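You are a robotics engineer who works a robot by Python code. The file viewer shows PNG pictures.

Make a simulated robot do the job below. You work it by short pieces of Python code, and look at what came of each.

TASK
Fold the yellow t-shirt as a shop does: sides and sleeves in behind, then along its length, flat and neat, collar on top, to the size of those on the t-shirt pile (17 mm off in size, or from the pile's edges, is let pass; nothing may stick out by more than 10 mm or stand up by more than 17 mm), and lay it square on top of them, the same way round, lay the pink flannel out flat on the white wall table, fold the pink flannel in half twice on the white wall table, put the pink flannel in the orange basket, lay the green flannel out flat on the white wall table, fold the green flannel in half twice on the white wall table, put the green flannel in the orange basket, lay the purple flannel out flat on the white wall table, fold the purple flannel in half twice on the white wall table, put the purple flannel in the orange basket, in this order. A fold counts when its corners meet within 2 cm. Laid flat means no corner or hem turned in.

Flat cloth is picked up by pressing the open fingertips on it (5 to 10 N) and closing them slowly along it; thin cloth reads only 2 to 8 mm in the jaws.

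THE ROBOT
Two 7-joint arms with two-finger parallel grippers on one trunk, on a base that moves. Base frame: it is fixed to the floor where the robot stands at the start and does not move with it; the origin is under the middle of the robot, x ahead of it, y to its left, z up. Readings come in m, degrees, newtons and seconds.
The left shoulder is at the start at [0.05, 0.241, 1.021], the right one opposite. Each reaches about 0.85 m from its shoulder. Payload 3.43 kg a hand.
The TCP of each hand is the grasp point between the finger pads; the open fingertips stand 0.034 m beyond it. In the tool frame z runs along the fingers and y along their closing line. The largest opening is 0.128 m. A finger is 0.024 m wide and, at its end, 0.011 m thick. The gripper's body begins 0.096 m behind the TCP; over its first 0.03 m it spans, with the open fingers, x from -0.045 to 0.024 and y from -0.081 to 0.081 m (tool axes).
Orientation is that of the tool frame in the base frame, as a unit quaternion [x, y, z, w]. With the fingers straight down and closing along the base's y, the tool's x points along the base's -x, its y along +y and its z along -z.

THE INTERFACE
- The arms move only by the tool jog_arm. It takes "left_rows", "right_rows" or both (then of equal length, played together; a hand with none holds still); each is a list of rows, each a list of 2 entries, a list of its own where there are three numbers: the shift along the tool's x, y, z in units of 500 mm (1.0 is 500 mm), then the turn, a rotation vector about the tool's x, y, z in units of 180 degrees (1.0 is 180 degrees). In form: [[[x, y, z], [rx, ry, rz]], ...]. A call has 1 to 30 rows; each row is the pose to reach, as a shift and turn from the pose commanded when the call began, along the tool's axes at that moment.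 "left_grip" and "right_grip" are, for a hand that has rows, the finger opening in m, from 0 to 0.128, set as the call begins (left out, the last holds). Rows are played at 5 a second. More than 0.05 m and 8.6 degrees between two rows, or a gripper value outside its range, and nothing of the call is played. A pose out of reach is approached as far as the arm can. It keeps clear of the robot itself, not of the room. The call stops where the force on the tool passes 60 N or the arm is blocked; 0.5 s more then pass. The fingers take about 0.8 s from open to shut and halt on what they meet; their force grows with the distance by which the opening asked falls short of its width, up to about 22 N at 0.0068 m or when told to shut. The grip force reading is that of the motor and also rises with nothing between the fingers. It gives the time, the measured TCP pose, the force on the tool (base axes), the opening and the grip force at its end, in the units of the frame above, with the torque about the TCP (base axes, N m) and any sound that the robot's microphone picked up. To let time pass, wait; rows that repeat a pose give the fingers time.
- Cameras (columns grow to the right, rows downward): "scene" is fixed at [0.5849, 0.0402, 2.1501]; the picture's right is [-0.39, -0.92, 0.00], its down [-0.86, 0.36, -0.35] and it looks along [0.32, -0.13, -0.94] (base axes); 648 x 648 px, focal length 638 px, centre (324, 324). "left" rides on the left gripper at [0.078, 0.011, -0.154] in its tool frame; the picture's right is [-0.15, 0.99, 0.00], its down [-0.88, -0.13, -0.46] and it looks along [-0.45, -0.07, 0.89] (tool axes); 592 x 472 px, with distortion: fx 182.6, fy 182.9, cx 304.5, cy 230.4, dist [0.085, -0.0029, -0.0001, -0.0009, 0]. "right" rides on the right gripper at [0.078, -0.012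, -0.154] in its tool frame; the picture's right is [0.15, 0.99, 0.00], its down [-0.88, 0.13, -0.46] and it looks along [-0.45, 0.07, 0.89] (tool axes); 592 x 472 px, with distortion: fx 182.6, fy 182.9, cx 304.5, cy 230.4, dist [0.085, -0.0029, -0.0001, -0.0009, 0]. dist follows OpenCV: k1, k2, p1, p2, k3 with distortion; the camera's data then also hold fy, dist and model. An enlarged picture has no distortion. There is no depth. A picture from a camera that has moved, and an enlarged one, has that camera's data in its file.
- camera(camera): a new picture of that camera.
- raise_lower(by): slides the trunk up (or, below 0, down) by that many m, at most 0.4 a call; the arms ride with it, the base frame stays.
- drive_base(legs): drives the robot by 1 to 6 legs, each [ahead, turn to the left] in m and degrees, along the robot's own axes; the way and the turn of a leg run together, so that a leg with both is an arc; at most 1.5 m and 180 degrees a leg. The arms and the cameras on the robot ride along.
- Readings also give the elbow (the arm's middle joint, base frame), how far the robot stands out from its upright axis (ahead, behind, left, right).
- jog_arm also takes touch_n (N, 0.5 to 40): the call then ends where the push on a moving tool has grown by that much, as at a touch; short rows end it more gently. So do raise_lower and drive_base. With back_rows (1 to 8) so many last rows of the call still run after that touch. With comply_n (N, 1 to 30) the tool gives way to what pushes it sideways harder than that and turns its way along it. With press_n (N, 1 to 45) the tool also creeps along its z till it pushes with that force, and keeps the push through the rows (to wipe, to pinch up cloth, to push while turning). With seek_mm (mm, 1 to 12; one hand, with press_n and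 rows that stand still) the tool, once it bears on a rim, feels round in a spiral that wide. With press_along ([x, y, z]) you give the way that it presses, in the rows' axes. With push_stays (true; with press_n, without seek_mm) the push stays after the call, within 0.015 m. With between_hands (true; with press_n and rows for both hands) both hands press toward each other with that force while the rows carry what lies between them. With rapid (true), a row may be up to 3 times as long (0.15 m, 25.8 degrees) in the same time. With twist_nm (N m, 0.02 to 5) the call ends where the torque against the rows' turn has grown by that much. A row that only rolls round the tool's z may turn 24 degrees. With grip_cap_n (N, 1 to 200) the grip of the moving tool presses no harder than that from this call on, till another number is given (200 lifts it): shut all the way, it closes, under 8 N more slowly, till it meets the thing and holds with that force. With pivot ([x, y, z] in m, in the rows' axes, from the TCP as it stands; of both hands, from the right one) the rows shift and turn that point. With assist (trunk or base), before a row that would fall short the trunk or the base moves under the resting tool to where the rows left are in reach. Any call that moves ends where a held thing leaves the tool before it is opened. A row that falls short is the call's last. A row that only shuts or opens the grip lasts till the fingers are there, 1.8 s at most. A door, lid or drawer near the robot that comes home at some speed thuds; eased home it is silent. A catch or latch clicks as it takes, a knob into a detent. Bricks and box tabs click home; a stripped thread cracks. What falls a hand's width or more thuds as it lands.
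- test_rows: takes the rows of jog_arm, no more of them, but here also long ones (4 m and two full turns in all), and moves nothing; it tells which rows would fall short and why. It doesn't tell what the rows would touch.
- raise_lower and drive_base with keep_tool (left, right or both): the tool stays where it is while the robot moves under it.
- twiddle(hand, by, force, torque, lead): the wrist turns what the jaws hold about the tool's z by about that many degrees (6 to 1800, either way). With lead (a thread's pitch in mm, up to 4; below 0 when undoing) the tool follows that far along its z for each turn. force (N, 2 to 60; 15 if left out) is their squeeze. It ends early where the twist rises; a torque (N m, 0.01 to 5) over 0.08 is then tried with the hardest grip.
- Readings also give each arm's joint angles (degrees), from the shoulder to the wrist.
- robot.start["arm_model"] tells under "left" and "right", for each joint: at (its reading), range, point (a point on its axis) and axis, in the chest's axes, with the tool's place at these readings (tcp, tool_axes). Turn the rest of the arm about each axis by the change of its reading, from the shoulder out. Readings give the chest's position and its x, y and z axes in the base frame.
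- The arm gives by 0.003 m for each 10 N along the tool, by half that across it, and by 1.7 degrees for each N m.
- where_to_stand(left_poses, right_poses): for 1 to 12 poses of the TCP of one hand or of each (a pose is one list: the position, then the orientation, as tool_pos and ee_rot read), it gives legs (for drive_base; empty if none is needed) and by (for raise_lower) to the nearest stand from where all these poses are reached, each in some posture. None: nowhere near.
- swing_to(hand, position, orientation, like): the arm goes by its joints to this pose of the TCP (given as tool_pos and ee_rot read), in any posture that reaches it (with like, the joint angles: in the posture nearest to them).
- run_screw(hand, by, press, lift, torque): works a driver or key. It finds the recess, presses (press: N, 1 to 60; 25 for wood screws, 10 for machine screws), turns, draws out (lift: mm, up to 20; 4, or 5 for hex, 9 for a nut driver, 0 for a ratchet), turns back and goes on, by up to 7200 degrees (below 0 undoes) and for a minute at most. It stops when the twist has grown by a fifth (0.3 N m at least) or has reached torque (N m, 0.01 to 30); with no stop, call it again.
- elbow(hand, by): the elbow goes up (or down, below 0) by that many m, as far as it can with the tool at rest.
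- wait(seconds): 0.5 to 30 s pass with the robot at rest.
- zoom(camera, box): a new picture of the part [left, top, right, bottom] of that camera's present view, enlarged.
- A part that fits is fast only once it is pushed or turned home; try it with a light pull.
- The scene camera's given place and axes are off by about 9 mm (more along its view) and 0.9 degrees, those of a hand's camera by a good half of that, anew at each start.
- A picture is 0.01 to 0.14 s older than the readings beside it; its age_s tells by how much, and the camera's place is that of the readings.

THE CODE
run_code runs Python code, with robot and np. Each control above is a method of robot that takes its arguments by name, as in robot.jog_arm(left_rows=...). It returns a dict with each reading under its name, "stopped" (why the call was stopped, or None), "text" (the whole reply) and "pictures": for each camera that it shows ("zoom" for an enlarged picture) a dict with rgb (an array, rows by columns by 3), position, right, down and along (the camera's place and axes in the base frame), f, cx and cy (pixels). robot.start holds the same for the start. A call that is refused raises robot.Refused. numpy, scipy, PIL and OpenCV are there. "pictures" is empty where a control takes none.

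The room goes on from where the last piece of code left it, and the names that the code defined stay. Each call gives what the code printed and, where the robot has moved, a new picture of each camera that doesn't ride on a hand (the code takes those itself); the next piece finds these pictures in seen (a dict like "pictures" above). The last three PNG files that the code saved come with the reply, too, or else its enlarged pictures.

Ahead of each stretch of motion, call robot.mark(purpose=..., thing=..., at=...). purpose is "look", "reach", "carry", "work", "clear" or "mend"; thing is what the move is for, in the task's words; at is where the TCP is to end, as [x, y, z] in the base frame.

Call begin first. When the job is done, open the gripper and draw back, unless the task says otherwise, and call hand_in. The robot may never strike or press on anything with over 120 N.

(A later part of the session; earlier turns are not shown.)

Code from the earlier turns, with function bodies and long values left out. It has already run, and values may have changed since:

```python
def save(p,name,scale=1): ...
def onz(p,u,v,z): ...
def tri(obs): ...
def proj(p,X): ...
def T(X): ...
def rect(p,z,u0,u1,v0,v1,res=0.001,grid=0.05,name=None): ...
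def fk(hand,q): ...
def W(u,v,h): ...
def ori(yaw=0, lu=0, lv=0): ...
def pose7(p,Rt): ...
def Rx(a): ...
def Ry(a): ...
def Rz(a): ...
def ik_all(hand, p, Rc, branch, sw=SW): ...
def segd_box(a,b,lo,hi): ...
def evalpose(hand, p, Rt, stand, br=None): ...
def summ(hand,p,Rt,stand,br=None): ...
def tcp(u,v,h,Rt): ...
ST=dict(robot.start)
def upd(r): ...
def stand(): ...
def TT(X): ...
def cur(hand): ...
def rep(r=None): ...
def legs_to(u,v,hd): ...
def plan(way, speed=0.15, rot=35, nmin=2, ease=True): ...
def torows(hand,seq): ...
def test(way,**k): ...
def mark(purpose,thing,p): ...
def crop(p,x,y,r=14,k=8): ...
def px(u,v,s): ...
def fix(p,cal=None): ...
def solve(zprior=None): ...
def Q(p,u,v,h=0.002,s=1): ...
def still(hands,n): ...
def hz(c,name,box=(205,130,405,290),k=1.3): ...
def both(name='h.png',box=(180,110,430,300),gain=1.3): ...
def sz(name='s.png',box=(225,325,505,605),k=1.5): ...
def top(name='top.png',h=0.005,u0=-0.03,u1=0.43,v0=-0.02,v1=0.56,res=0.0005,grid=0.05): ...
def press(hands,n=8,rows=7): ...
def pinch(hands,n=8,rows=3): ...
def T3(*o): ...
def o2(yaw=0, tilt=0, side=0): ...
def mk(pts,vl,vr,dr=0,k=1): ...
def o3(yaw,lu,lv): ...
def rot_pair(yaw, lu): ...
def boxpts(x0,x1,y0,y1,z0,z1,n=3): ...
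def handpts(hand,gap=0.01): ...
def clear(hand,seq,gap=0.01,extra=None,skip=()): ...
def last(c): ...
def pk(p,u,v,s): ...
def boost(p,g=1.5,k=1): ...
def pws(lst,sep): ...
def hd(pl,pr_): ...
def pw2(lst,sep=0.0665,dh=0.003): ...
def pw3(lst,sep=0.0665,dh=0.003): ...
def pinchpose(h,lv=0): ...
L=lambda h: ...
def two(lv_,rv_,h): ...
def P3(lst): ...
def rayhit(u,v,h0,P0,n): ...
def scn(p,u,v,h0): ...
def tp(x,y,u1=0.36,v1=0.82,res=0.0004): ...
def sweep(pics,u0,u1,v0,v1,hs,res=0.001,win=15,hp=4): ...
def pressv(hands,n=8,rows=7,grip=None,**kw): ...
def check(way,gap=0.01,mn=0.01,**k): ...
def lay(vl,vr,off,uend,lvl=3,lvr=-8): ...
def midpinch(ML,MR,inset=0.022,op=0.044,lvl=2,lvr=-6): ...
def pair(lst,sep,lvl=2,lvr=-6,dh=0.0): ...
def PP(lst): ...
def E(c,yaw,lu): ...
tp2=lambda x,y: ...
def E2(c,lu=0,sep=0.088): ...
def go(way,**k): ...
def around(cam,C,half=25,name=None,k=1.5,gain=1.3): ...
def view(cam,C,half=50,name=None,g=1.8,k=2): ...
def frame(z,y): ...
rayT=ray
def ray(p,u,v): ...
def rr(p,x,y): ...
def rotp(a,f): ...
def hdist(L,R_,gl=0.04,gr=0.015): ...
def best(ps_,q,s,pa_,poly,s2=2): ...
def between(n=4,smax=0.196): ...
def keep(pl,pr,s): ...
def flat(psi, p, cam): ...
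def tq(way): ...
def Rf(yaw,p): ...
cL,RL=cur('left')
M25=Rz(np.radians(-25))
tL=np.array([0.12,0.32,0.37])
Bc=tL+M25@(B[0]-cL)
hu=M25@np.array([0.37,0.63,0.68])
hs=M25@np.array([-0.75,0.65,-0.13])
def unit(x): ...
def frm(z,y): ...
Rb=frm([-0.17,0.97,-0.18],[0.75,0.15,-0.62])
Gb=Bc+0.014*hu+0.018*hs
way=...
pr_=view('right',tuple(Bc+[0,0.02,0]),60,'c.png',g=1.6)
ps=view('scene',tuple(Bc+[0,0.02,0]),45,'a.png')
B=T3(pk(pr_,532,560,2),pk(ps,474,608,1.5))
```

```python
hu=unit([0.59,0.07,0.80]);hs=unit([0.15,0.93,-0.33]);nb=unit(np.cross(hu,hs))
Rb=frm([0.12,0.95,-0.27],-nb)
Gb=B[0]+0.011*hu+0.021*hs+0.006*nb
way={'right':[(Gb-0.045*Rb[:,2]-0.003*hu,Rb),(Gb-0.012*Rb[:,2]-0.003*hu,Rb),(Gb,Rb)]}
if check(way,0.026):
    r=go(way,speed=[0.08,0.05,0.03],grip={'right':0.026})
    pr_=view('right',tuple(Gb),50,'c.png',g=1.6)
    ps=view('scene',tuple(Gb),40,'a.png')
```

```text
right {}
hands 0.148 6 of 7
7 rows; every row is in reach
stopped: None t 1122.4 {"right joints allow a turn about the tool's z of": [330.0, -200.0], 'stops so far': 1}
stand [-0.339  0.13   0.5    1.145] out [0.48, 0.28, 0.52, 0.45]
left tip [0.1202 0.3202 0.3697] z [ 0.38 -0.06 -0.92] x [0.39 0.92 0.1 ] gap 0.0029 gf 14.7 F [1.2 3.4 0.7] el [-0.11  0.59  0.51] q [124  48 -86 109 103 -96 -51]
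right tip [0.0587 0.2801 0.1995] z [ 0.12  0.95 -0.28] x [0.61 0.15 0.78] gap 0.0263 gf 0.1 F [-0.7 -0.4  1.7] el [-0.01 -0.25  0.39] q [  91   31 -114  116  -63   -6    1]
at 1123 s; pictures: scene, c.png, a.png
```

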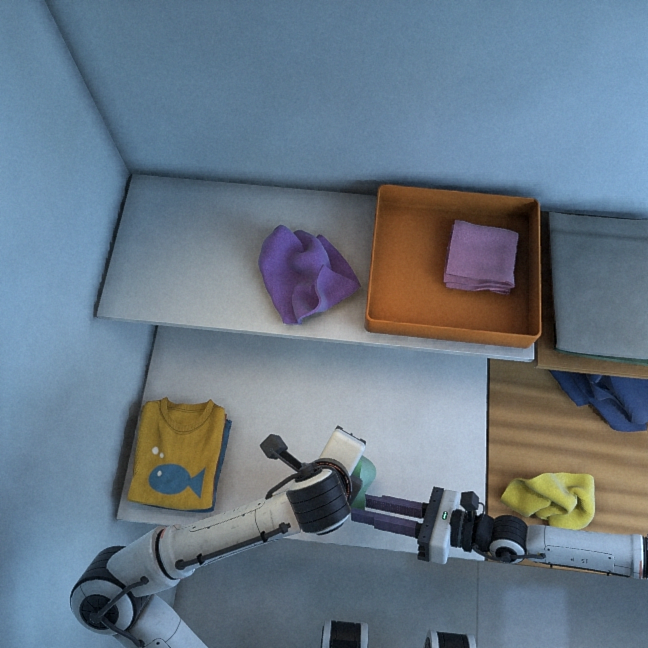

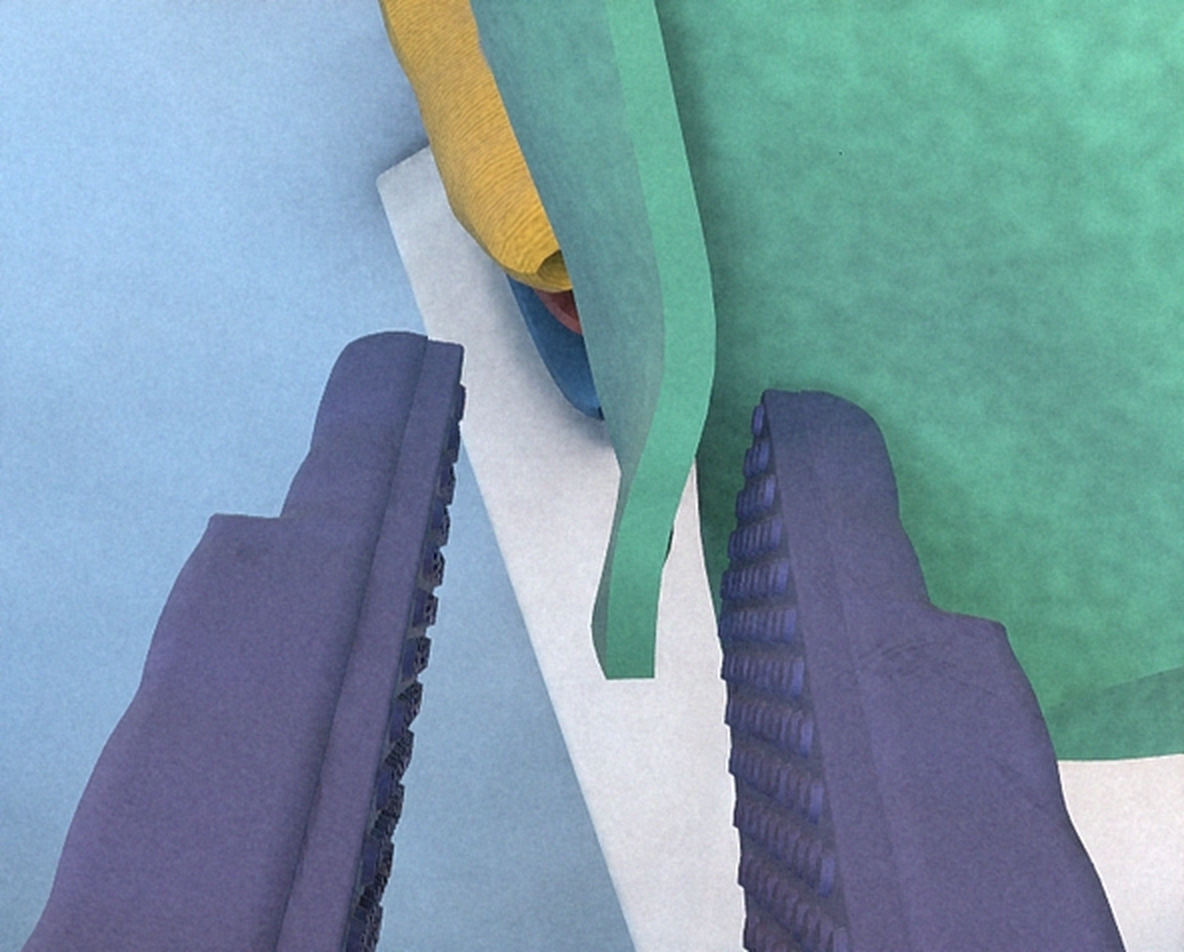

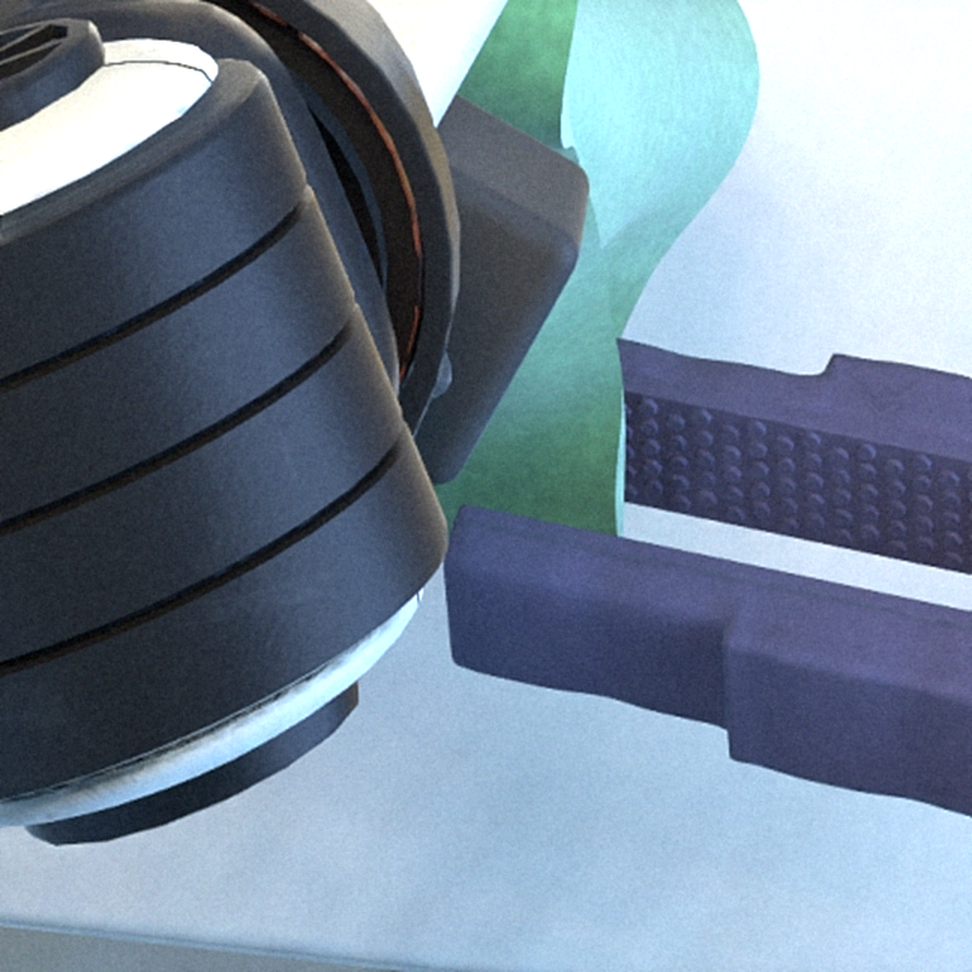

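```python
r=upd(robot.jog_arm(**still(['right'],6),right_grip=0.0));print(ST['right_finger_gap'],ST['right_grip_force'] if 'right_grip_force' in ST else '')
mark('work','green flannel',(0.05,0.155,0.31))
tl=[np.array(p) for p in[(0.105,0.325,0.36),(0.08,0.335,0.34),(0.06,0.34,0.32),(0.05,0.34,0.31)]]
tr=[keep(p,l,s)*1 for p,l,s in zip([(0.06,0.23,0.22),(0.055,0.18,0.255),(0.055,0.16,0.295),(0.05,0.15,0.31)],tl,[0.178,0.18,0.185,0.19])]
way={'left':list(zip(tl,[Rz(np.radians(-15))@ori(270,-18,-5),ori(268,-12,-2),ori(270,-7,1),ori(270,-5,3)])),'right':list(zip(tr,[o2(-90,66),o2(-90,45),o2(-90,25),ori(-90,-5,-12)]))}
if 0.0005<ST['right_finger_gap']<0.004 and check(way,0.003):
    r=go(way,speed=0.1,rot=30)
    pr_=view('right',(0.05,0.25,0.2),150,'c.png',g=1.6)
    pl_=view('left',(0.05,0.33,0.25),130,'b.png',g=1.6)
    ps=view('scene',(0.05,0.25,0.2),80,'a.png')
```

```text
0.0031 
left {}
right {}
hands 0.093 15 of 16
16 rows; every row is in reach
stopped: None t 1129.4 {"left joints allow a turn about the tool's z of": [150.0, -220.0], "right joints allow a turn about the tool's z of": [230.0, -170.0], 'stops so far': 1}
stand [-0.339  0.13   0.5    1.144] out [0.44, 0.28, 0.54, 0.38]
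left tip [0.0499 0.34   0.3096] z [ 0.09 -0.05 -0.99] x [ 0.01  1.   -0.05] gap 0.0029 gf 14.3 F [3.3 0.8 3.7] el [-0.12  0.6   0.49] q [ 120   52  -89  113  114 -100  -27]
right tip [0.05   0.1502 0.3099] z [ 0.08  0.21 -0.97] x [-0.02  0.98  0.21] gap 0.0029 gf 22.2 F [-0.6  1.   0. ] el [-0.03 -0.2   0.53] q [120  20 -89 101 -64  83  -8]
at 1130 s; pictures: scene, c.png, b.png, a.png
```

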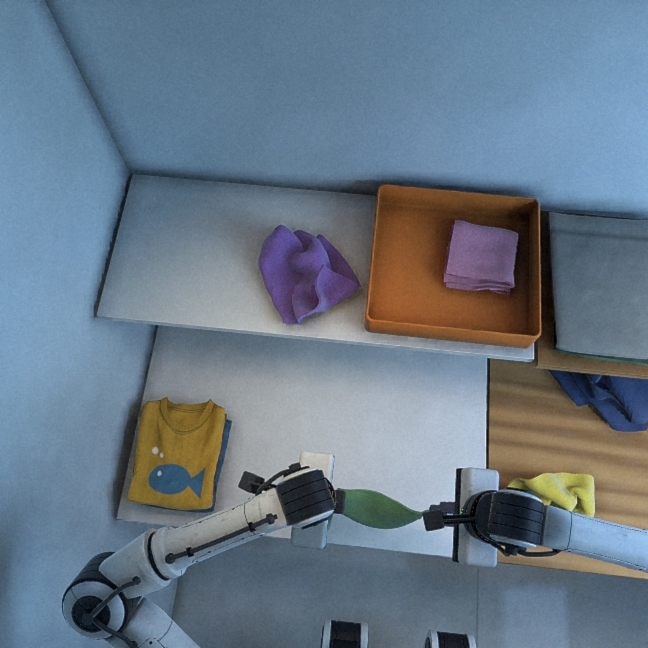

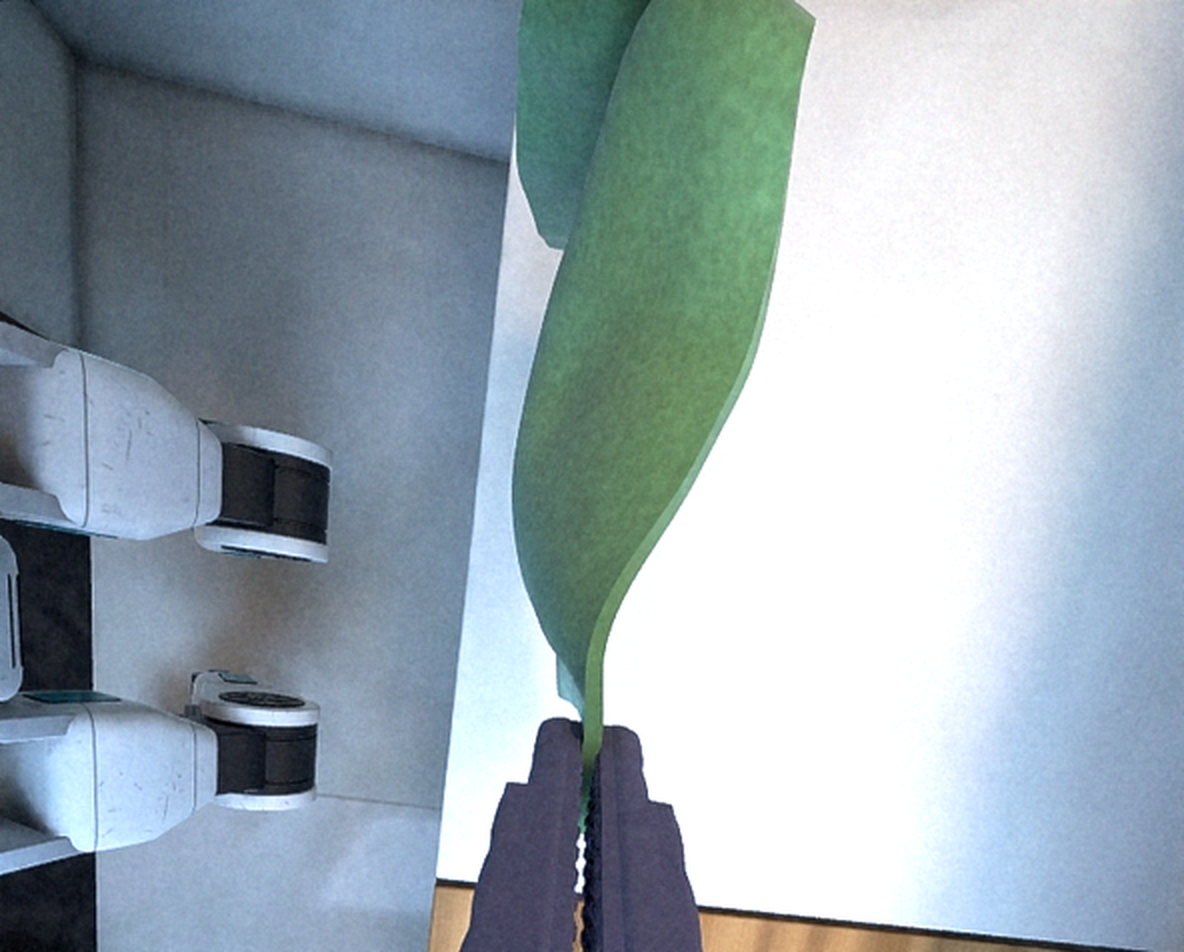

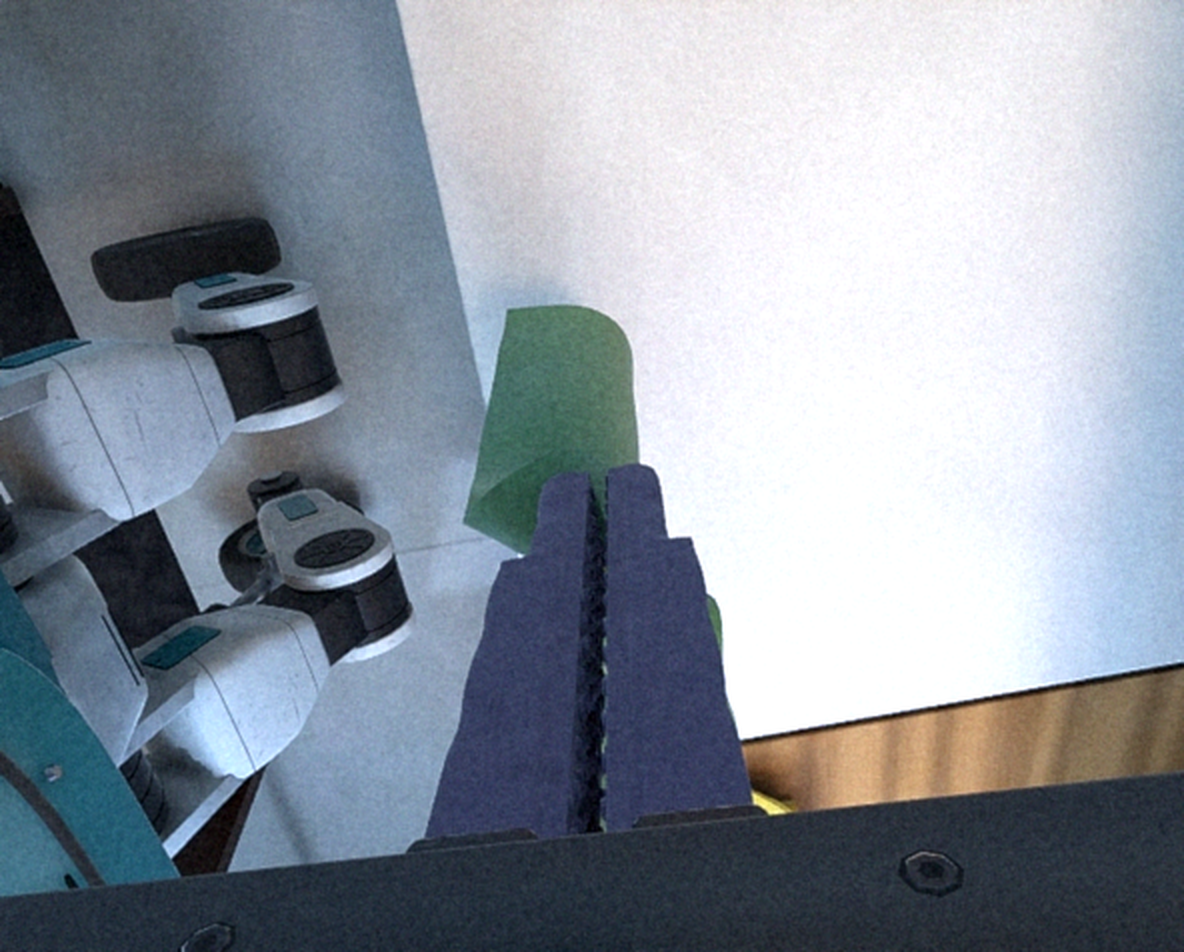

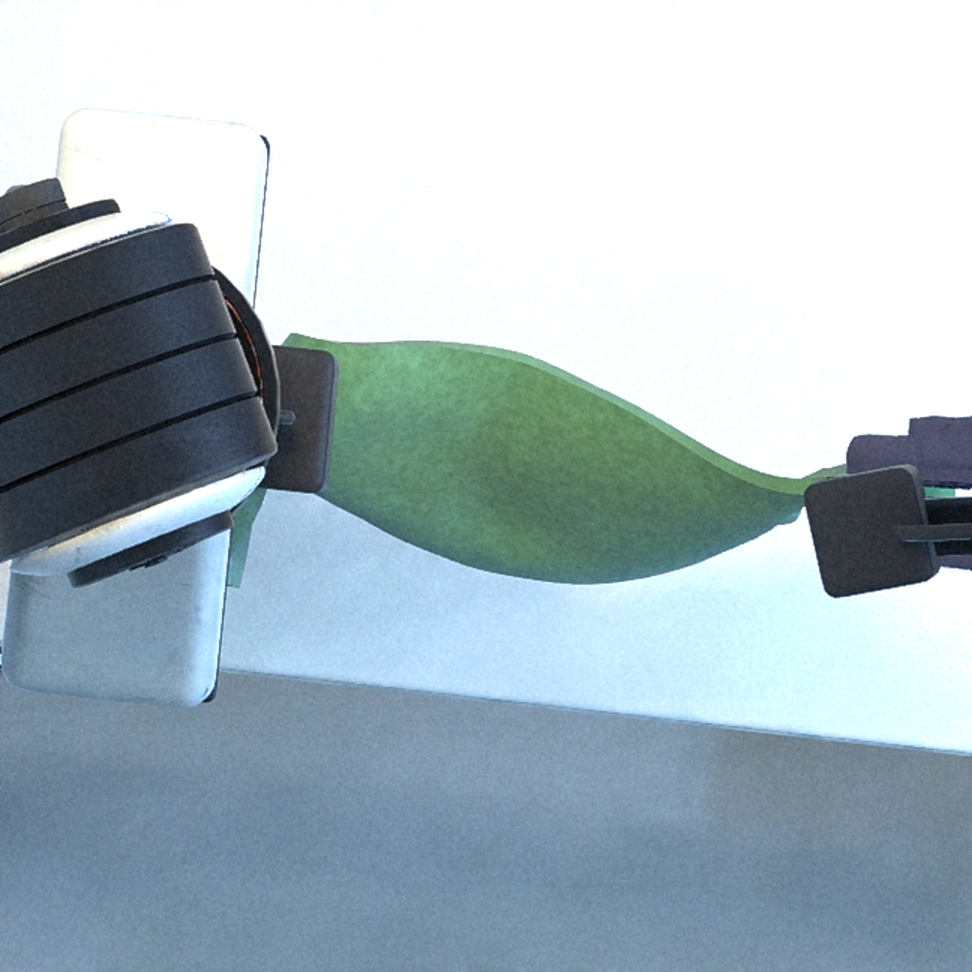

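```python
pr_=view('right',(0.05,0.34,0.22),100,'c.png',g=1.8)
```

```text
at 1130 s; pictures: c.png
```

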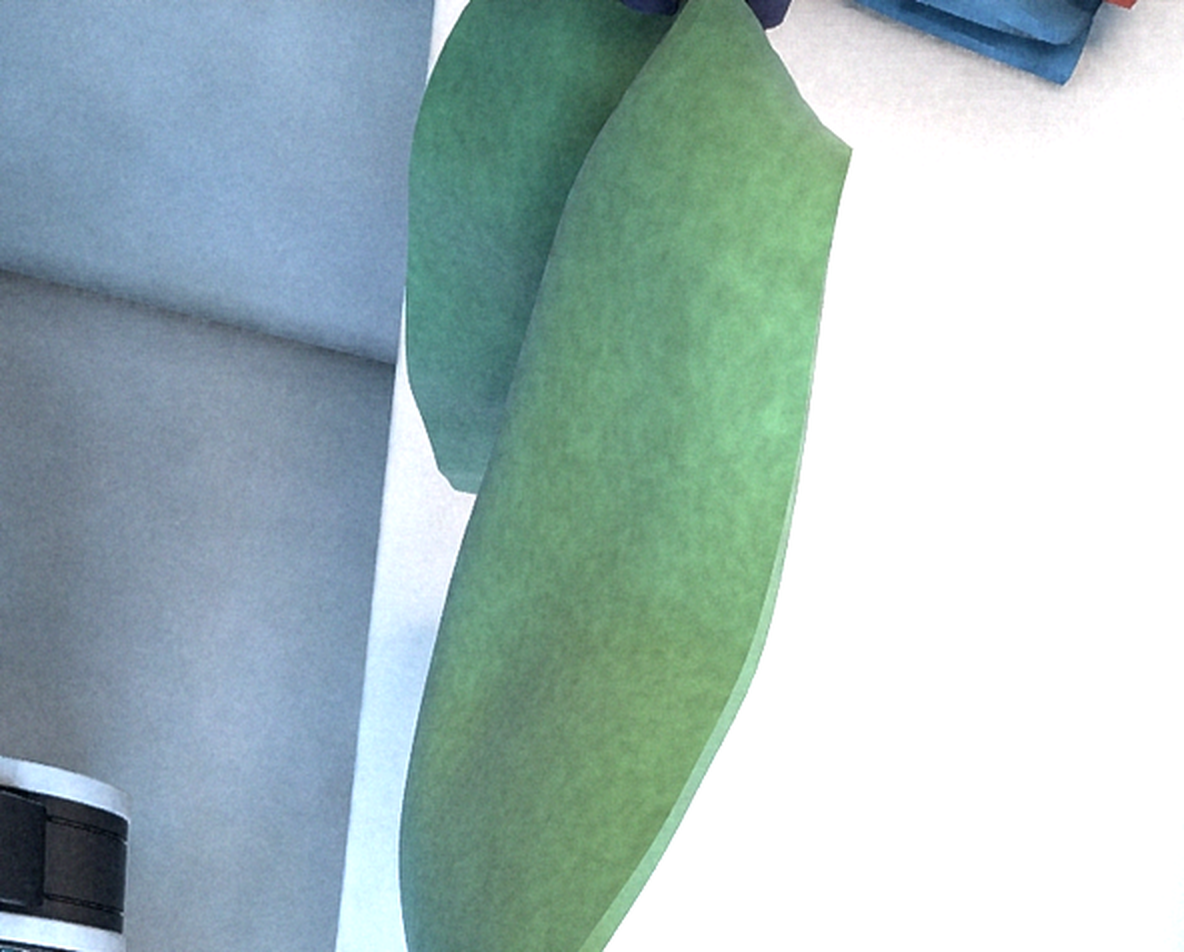

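```python
def lay2(vl,vr,off,uend,lvl=3,lvr=-10,hend=0.036):
    P=[(-0.02,0.285,-5,90),(-0.04,0.235,-5,90),(-0.032,0.175,-4,90),(-0.02,0.13,-2,80),(0.04,0.09,0,48),(0.12,0.058,0,25),(uend-0.03,0.041,-2,12),(uend,hend,-4,0)]
    return {'left':[((u,vl,h),ori(270,lu,lvl)) for u,h,lu,t in P],'right':[((u+off*np.cos(np.radians(t)),vr,h+off*np.sin(np.radians(t))),ori(-90,lu,lvr)) for u,h,lu,t in P]}
way=lay2(0.363,0.167,0.014,0.222)
mark('work','green flannel',(0.222,0.363,0.036))
if check(way,0.003):
    r=go(way,speed=0.12)
    pr_=view('right',(0.15,0.27,0.01),170,'c.png',g=1.5)
    pl_=view('left',(0.2,0.36,0.01),110,'b.png',g=1.5)
    ps=view('scene',(0.13,0.27,0.0),85,'a.png')
```

```text
left {}
right {}
hands 0.092 19 of 20
20 rows; every row is in reach
stopped: None t 1135.5 {"left joints allow a turn about the tool's z of": [120.0, -220.0], "right joints allow a turn about the tool's z of": [220.0, -130.0], 'stops so far': 1}
stand [-0.339  0.13   0.5    1.144] out [0.63, 0.28, 0.48, 0.3]
left tip [0.2209 0.3617 0.0354] z [ 0.07 -0.06 -1.  ] x [ 0.01  1.   -0.06] gap 0.0029 gf 14.6 F [1.2 2.1 3.3] el [-0.03  0.55  0.38] q [  89   38 -104   78   93  -70  -51]
right tip [0.2359 0.1671 0.0357] z [ 0.07  0.17 -0.98] x [-0.01  0.98  0.17] gap 0.0029 gf 22.0 F [-1.4  1.4  0.5] el [ 0.02 -0.1   0.37] q [  88    1 -106   54  -78   66  -39]
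at 1136 s; pictures: scene, c.png, b.png, a.png
```

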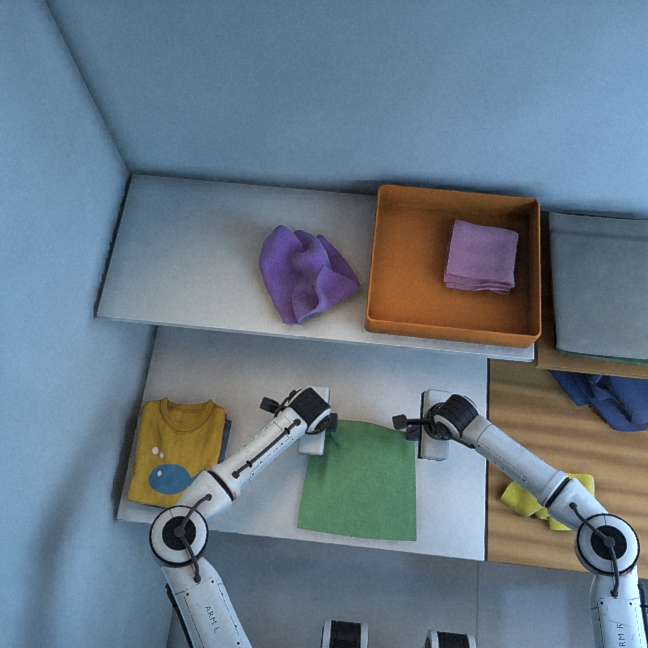

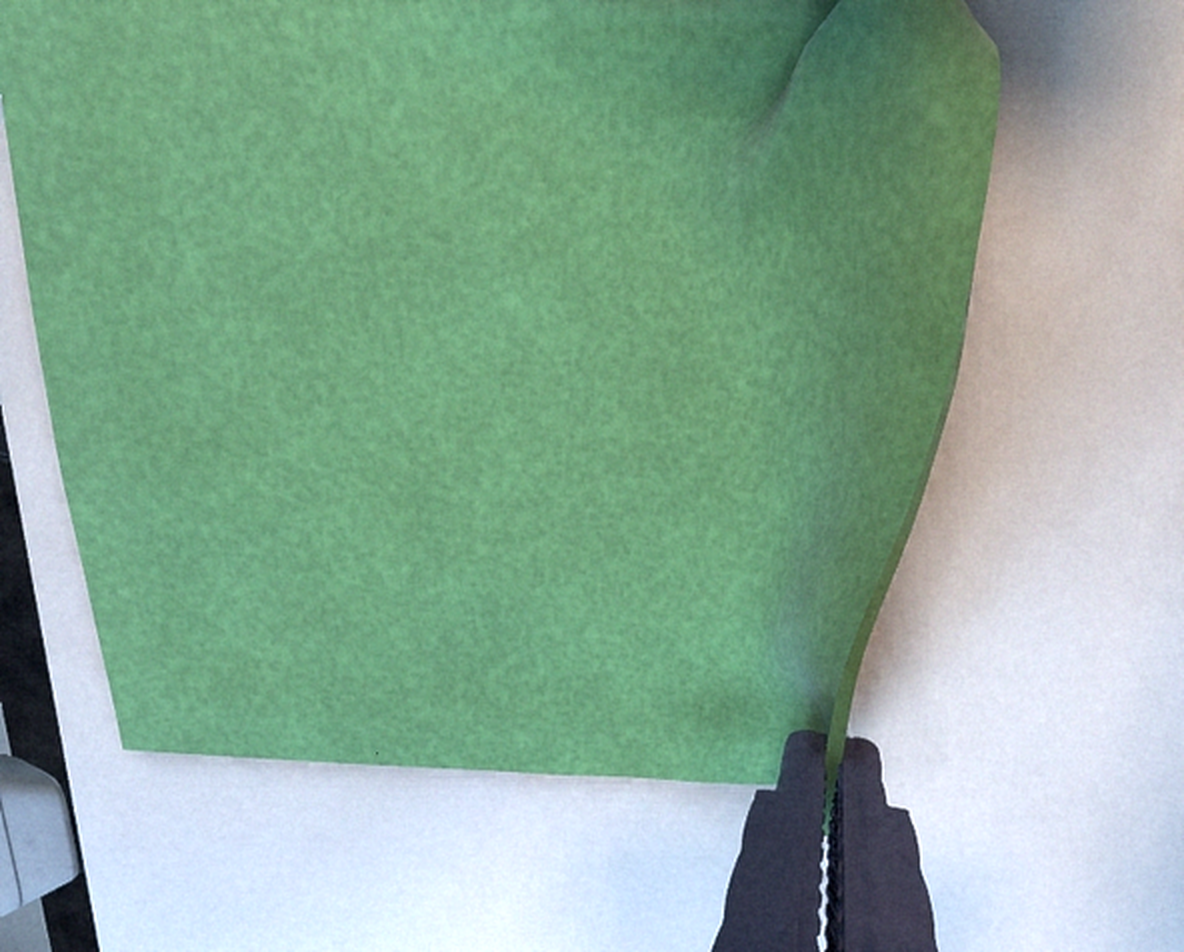

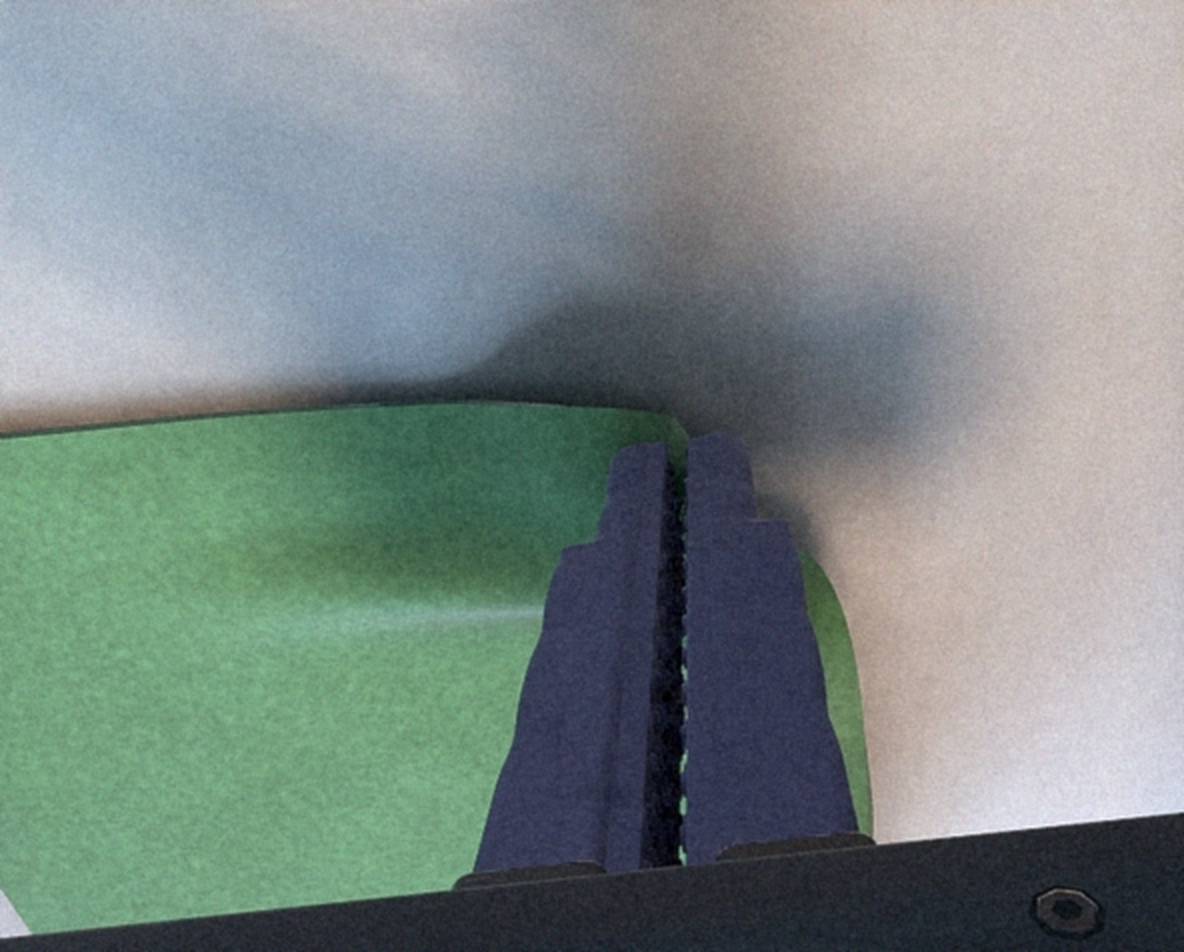

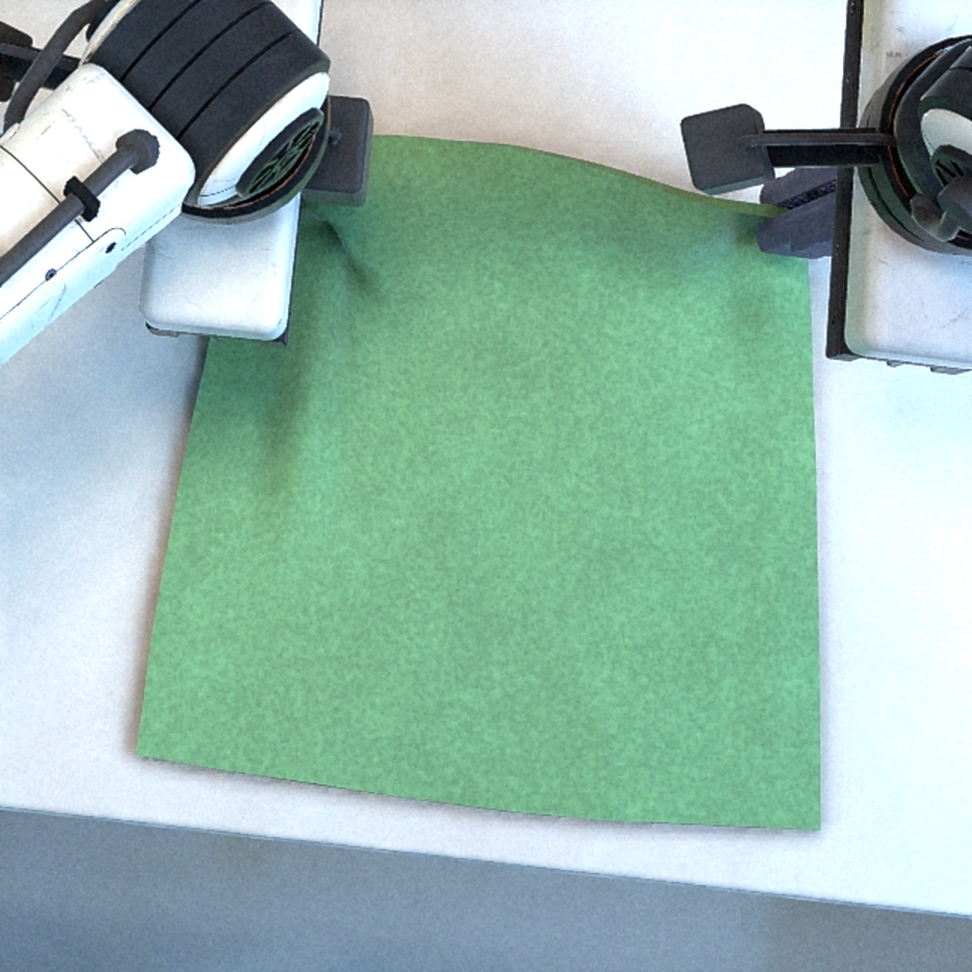

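```python
pr_=view('right',(0.225,0.36,0.02),45,'c.png',g=2.0)
print(Q(ps,138,752,0.007,1.5),Q(ps,820,828,0.007,1.5),Q(ps,810,260,0.015,1.5),Q(ps,208,340,0.01,1.5))
```

```text
[0.023 0.389 0.007] [0.023  0.1414 0.007 ] [0.2258 0.1571 0.015 ] [0.1728 0.3805 0.01  ]
at 1136 s; pictures: c.png
```

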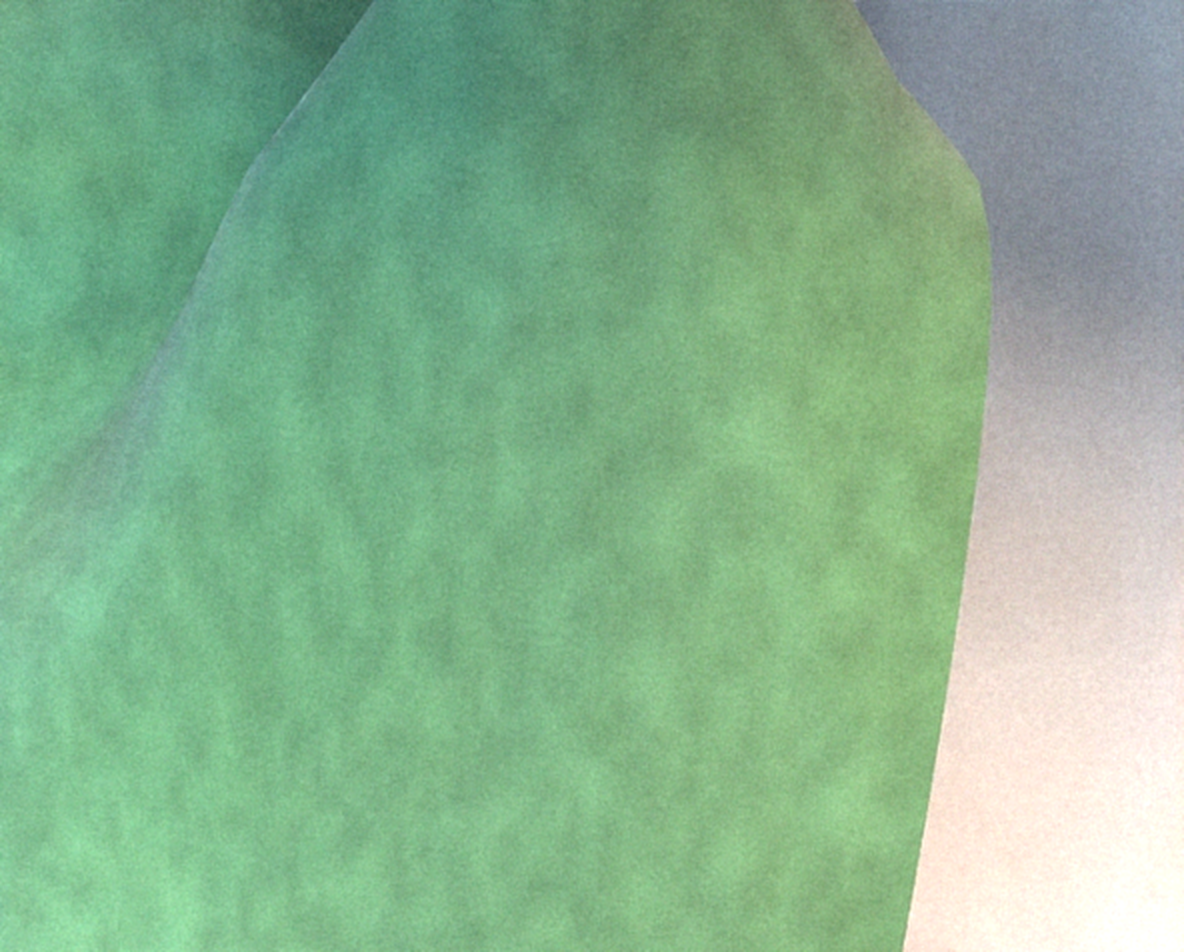

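```python
way={'left':[((0.222,0.363,0.046),ori(270,-22,0)),((0.22,0.363,0.044),ori(270,-38,-6))],'right':[((0.24,0.162,0.028),ori(-90,-3,-12)),((0.244,0.159,0.016),ori(-90,0,-14))]}
if check(way,0.003):
    r=go(way,speed=0.05,rot=30)
    pl_=view('left',(0.23,0.37,0.02),70,'b.png',g=1.7)
    ps=view('scene',(0.22,0.33,0.0),45,'a.png')
    pr_=view('right',(0.22,0.33,0.02),70,'c.png',g=1.8)
```

```text
left {}
right {'shelf': (0.04, 'wrist', 6)}
hands 0.09 5 of 8
8 rows; every row is in reach
stopped: None t 1138.0 {"left joints allow a turn about the tool's z of": [190.0, -260.0], "right joints allow a turn about the tool's z of": [230.0, -120.0], 'stops so far': 1}
stand [-0.339  0.13   0.5    1.145] out [0.65, 0.28, 0.52, 0.3]
left tip [0.2208 0.3625 0.0438] z [ 0.61  0.11 -0.78] x [-0.07  0.99  0.08] gap 0.0027 gf 14.3 F [-0.6  1.3  0. ] el [-0.07  0.58  0.37] q [  87   46 -112  112   37  -66   -3]
right tip [0.2439 0.1586 0.0161] z [ 0.    0.24 -0.97] x [-0.    0.97  0.24] gap 0.0029 gf 22.0 F [-0.5  2.5 -0.6] el [ 0.02 -0.1   0.35] q [  84    1 -103   45  -74   66  -49]
at 1138 s; pictures: scene, b.png, a.png, c.png
```

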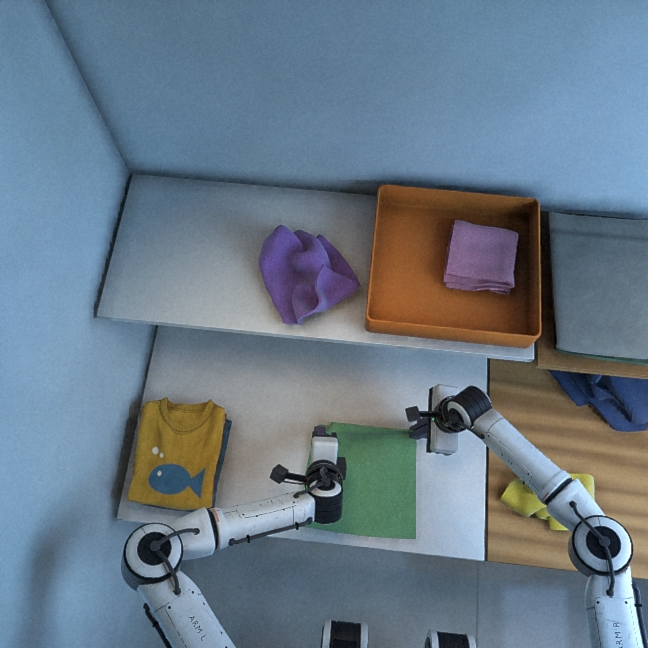

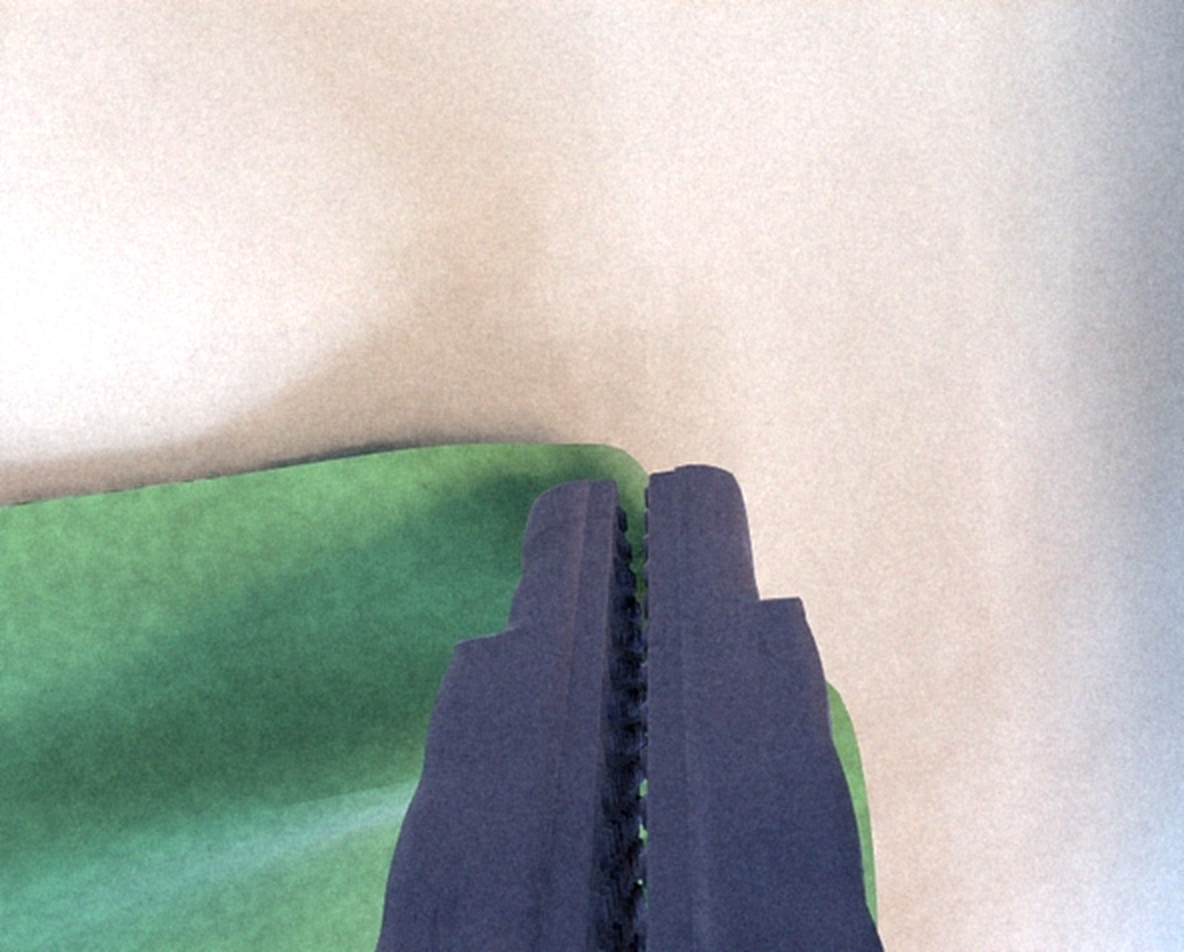

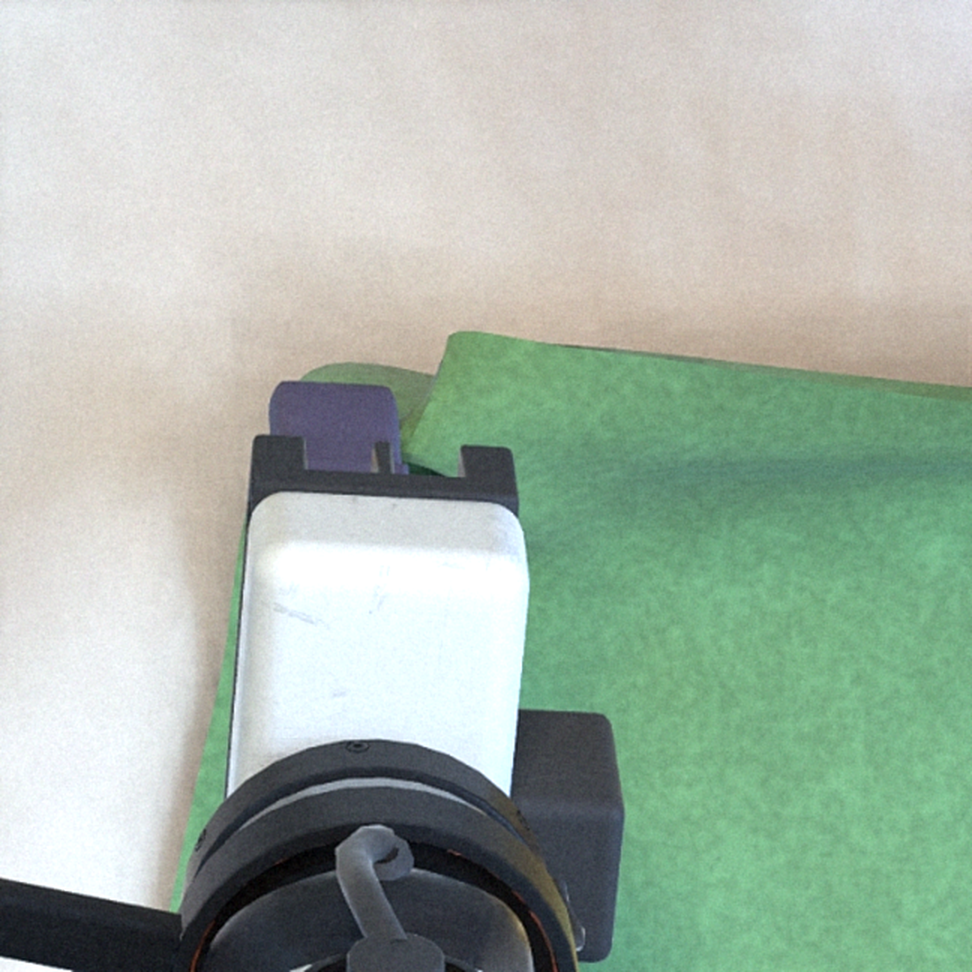

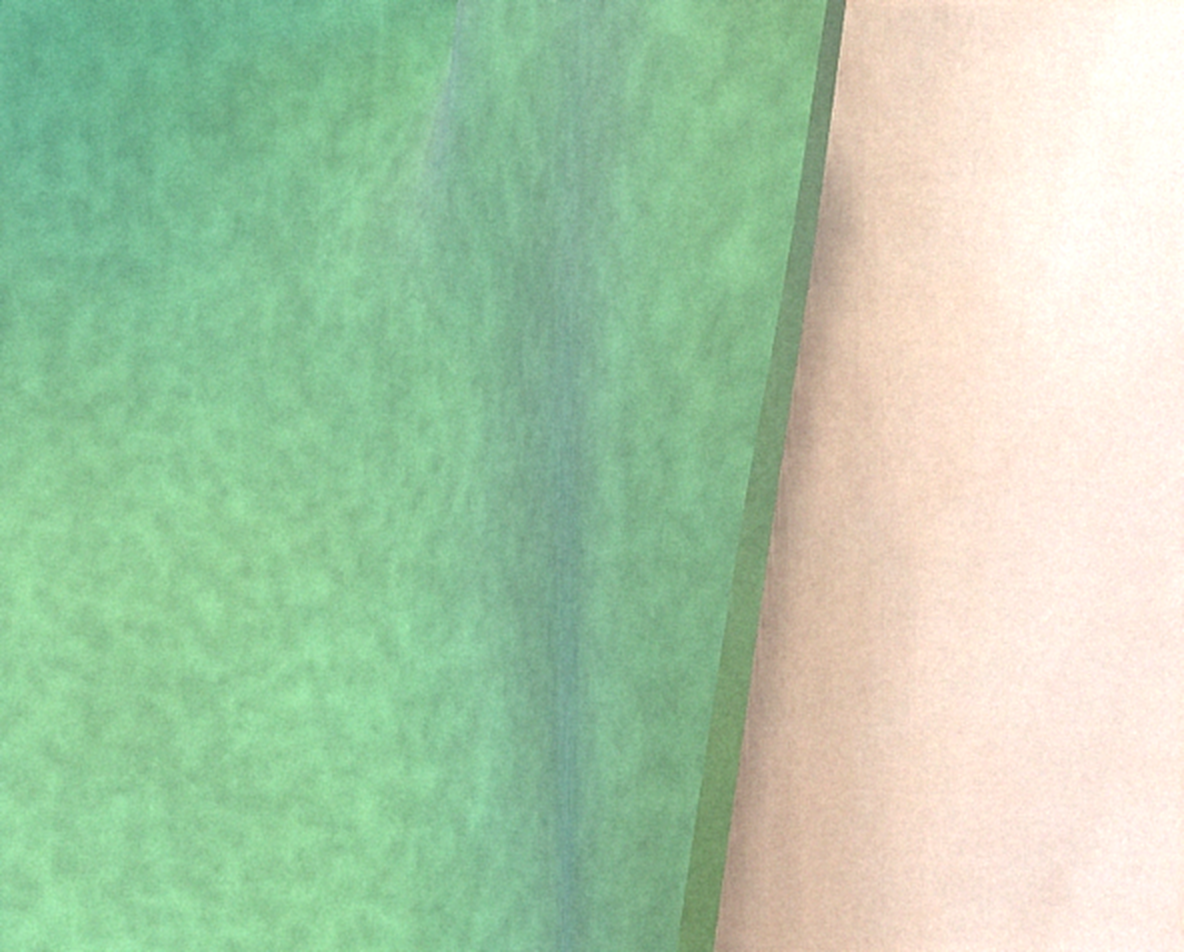

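```python
r=go({'left':[((0.214,0.358,0.066),ori(270,-42,-4))]},speed=0.06,quiet=True)
mark('clear','green flannel',(0.21,0.37,0.085))
r=go({'left':[((0.214,0.358,0.068),ori(270,-42,-4)),((0.212,0.362,0.085),ori(270,-36,-2))]},speed=[0.003,0.05],grip={'left':0.04})
pl_=view('left',(0.23,0.37,0.01),70,'b.png',g=1.7)
ps=view('scene',(0.15,0.27,0.0),90,'a.png')
```

```text
stopped: None t 1141.9 {"left joints allow a turn about the tool's z of": [180.0, -270.0], 'stops so far': 1}
stand [-0.339  0.13   0.5    1.148] out [0.65, 0.28, 0.54, 0.3]
left tip [0.2123 0.3621 0.0854] z [ 0.58  0.04 -0.81] x [-0.02  1.    0.03] gap 0.0398 gf 0.0 F [-0.6  1.6 -1.5] el [-0.08  0.6   0.39] q [  93   52 -110  116   46  -64  -10]
right tip [0.2438 0.1584 0.0161] z [ 0.    0.24 -0.97] x [-0.    0.97  0.24] gap 0.0029 gf 22.5 F [-0.7  3.1  0.3] el [ 0.02 -0.1   0.35] q [  83    1 -104   45  -74   66  -49]
at 1142 s; pictures: scene, b.png, a.png
```

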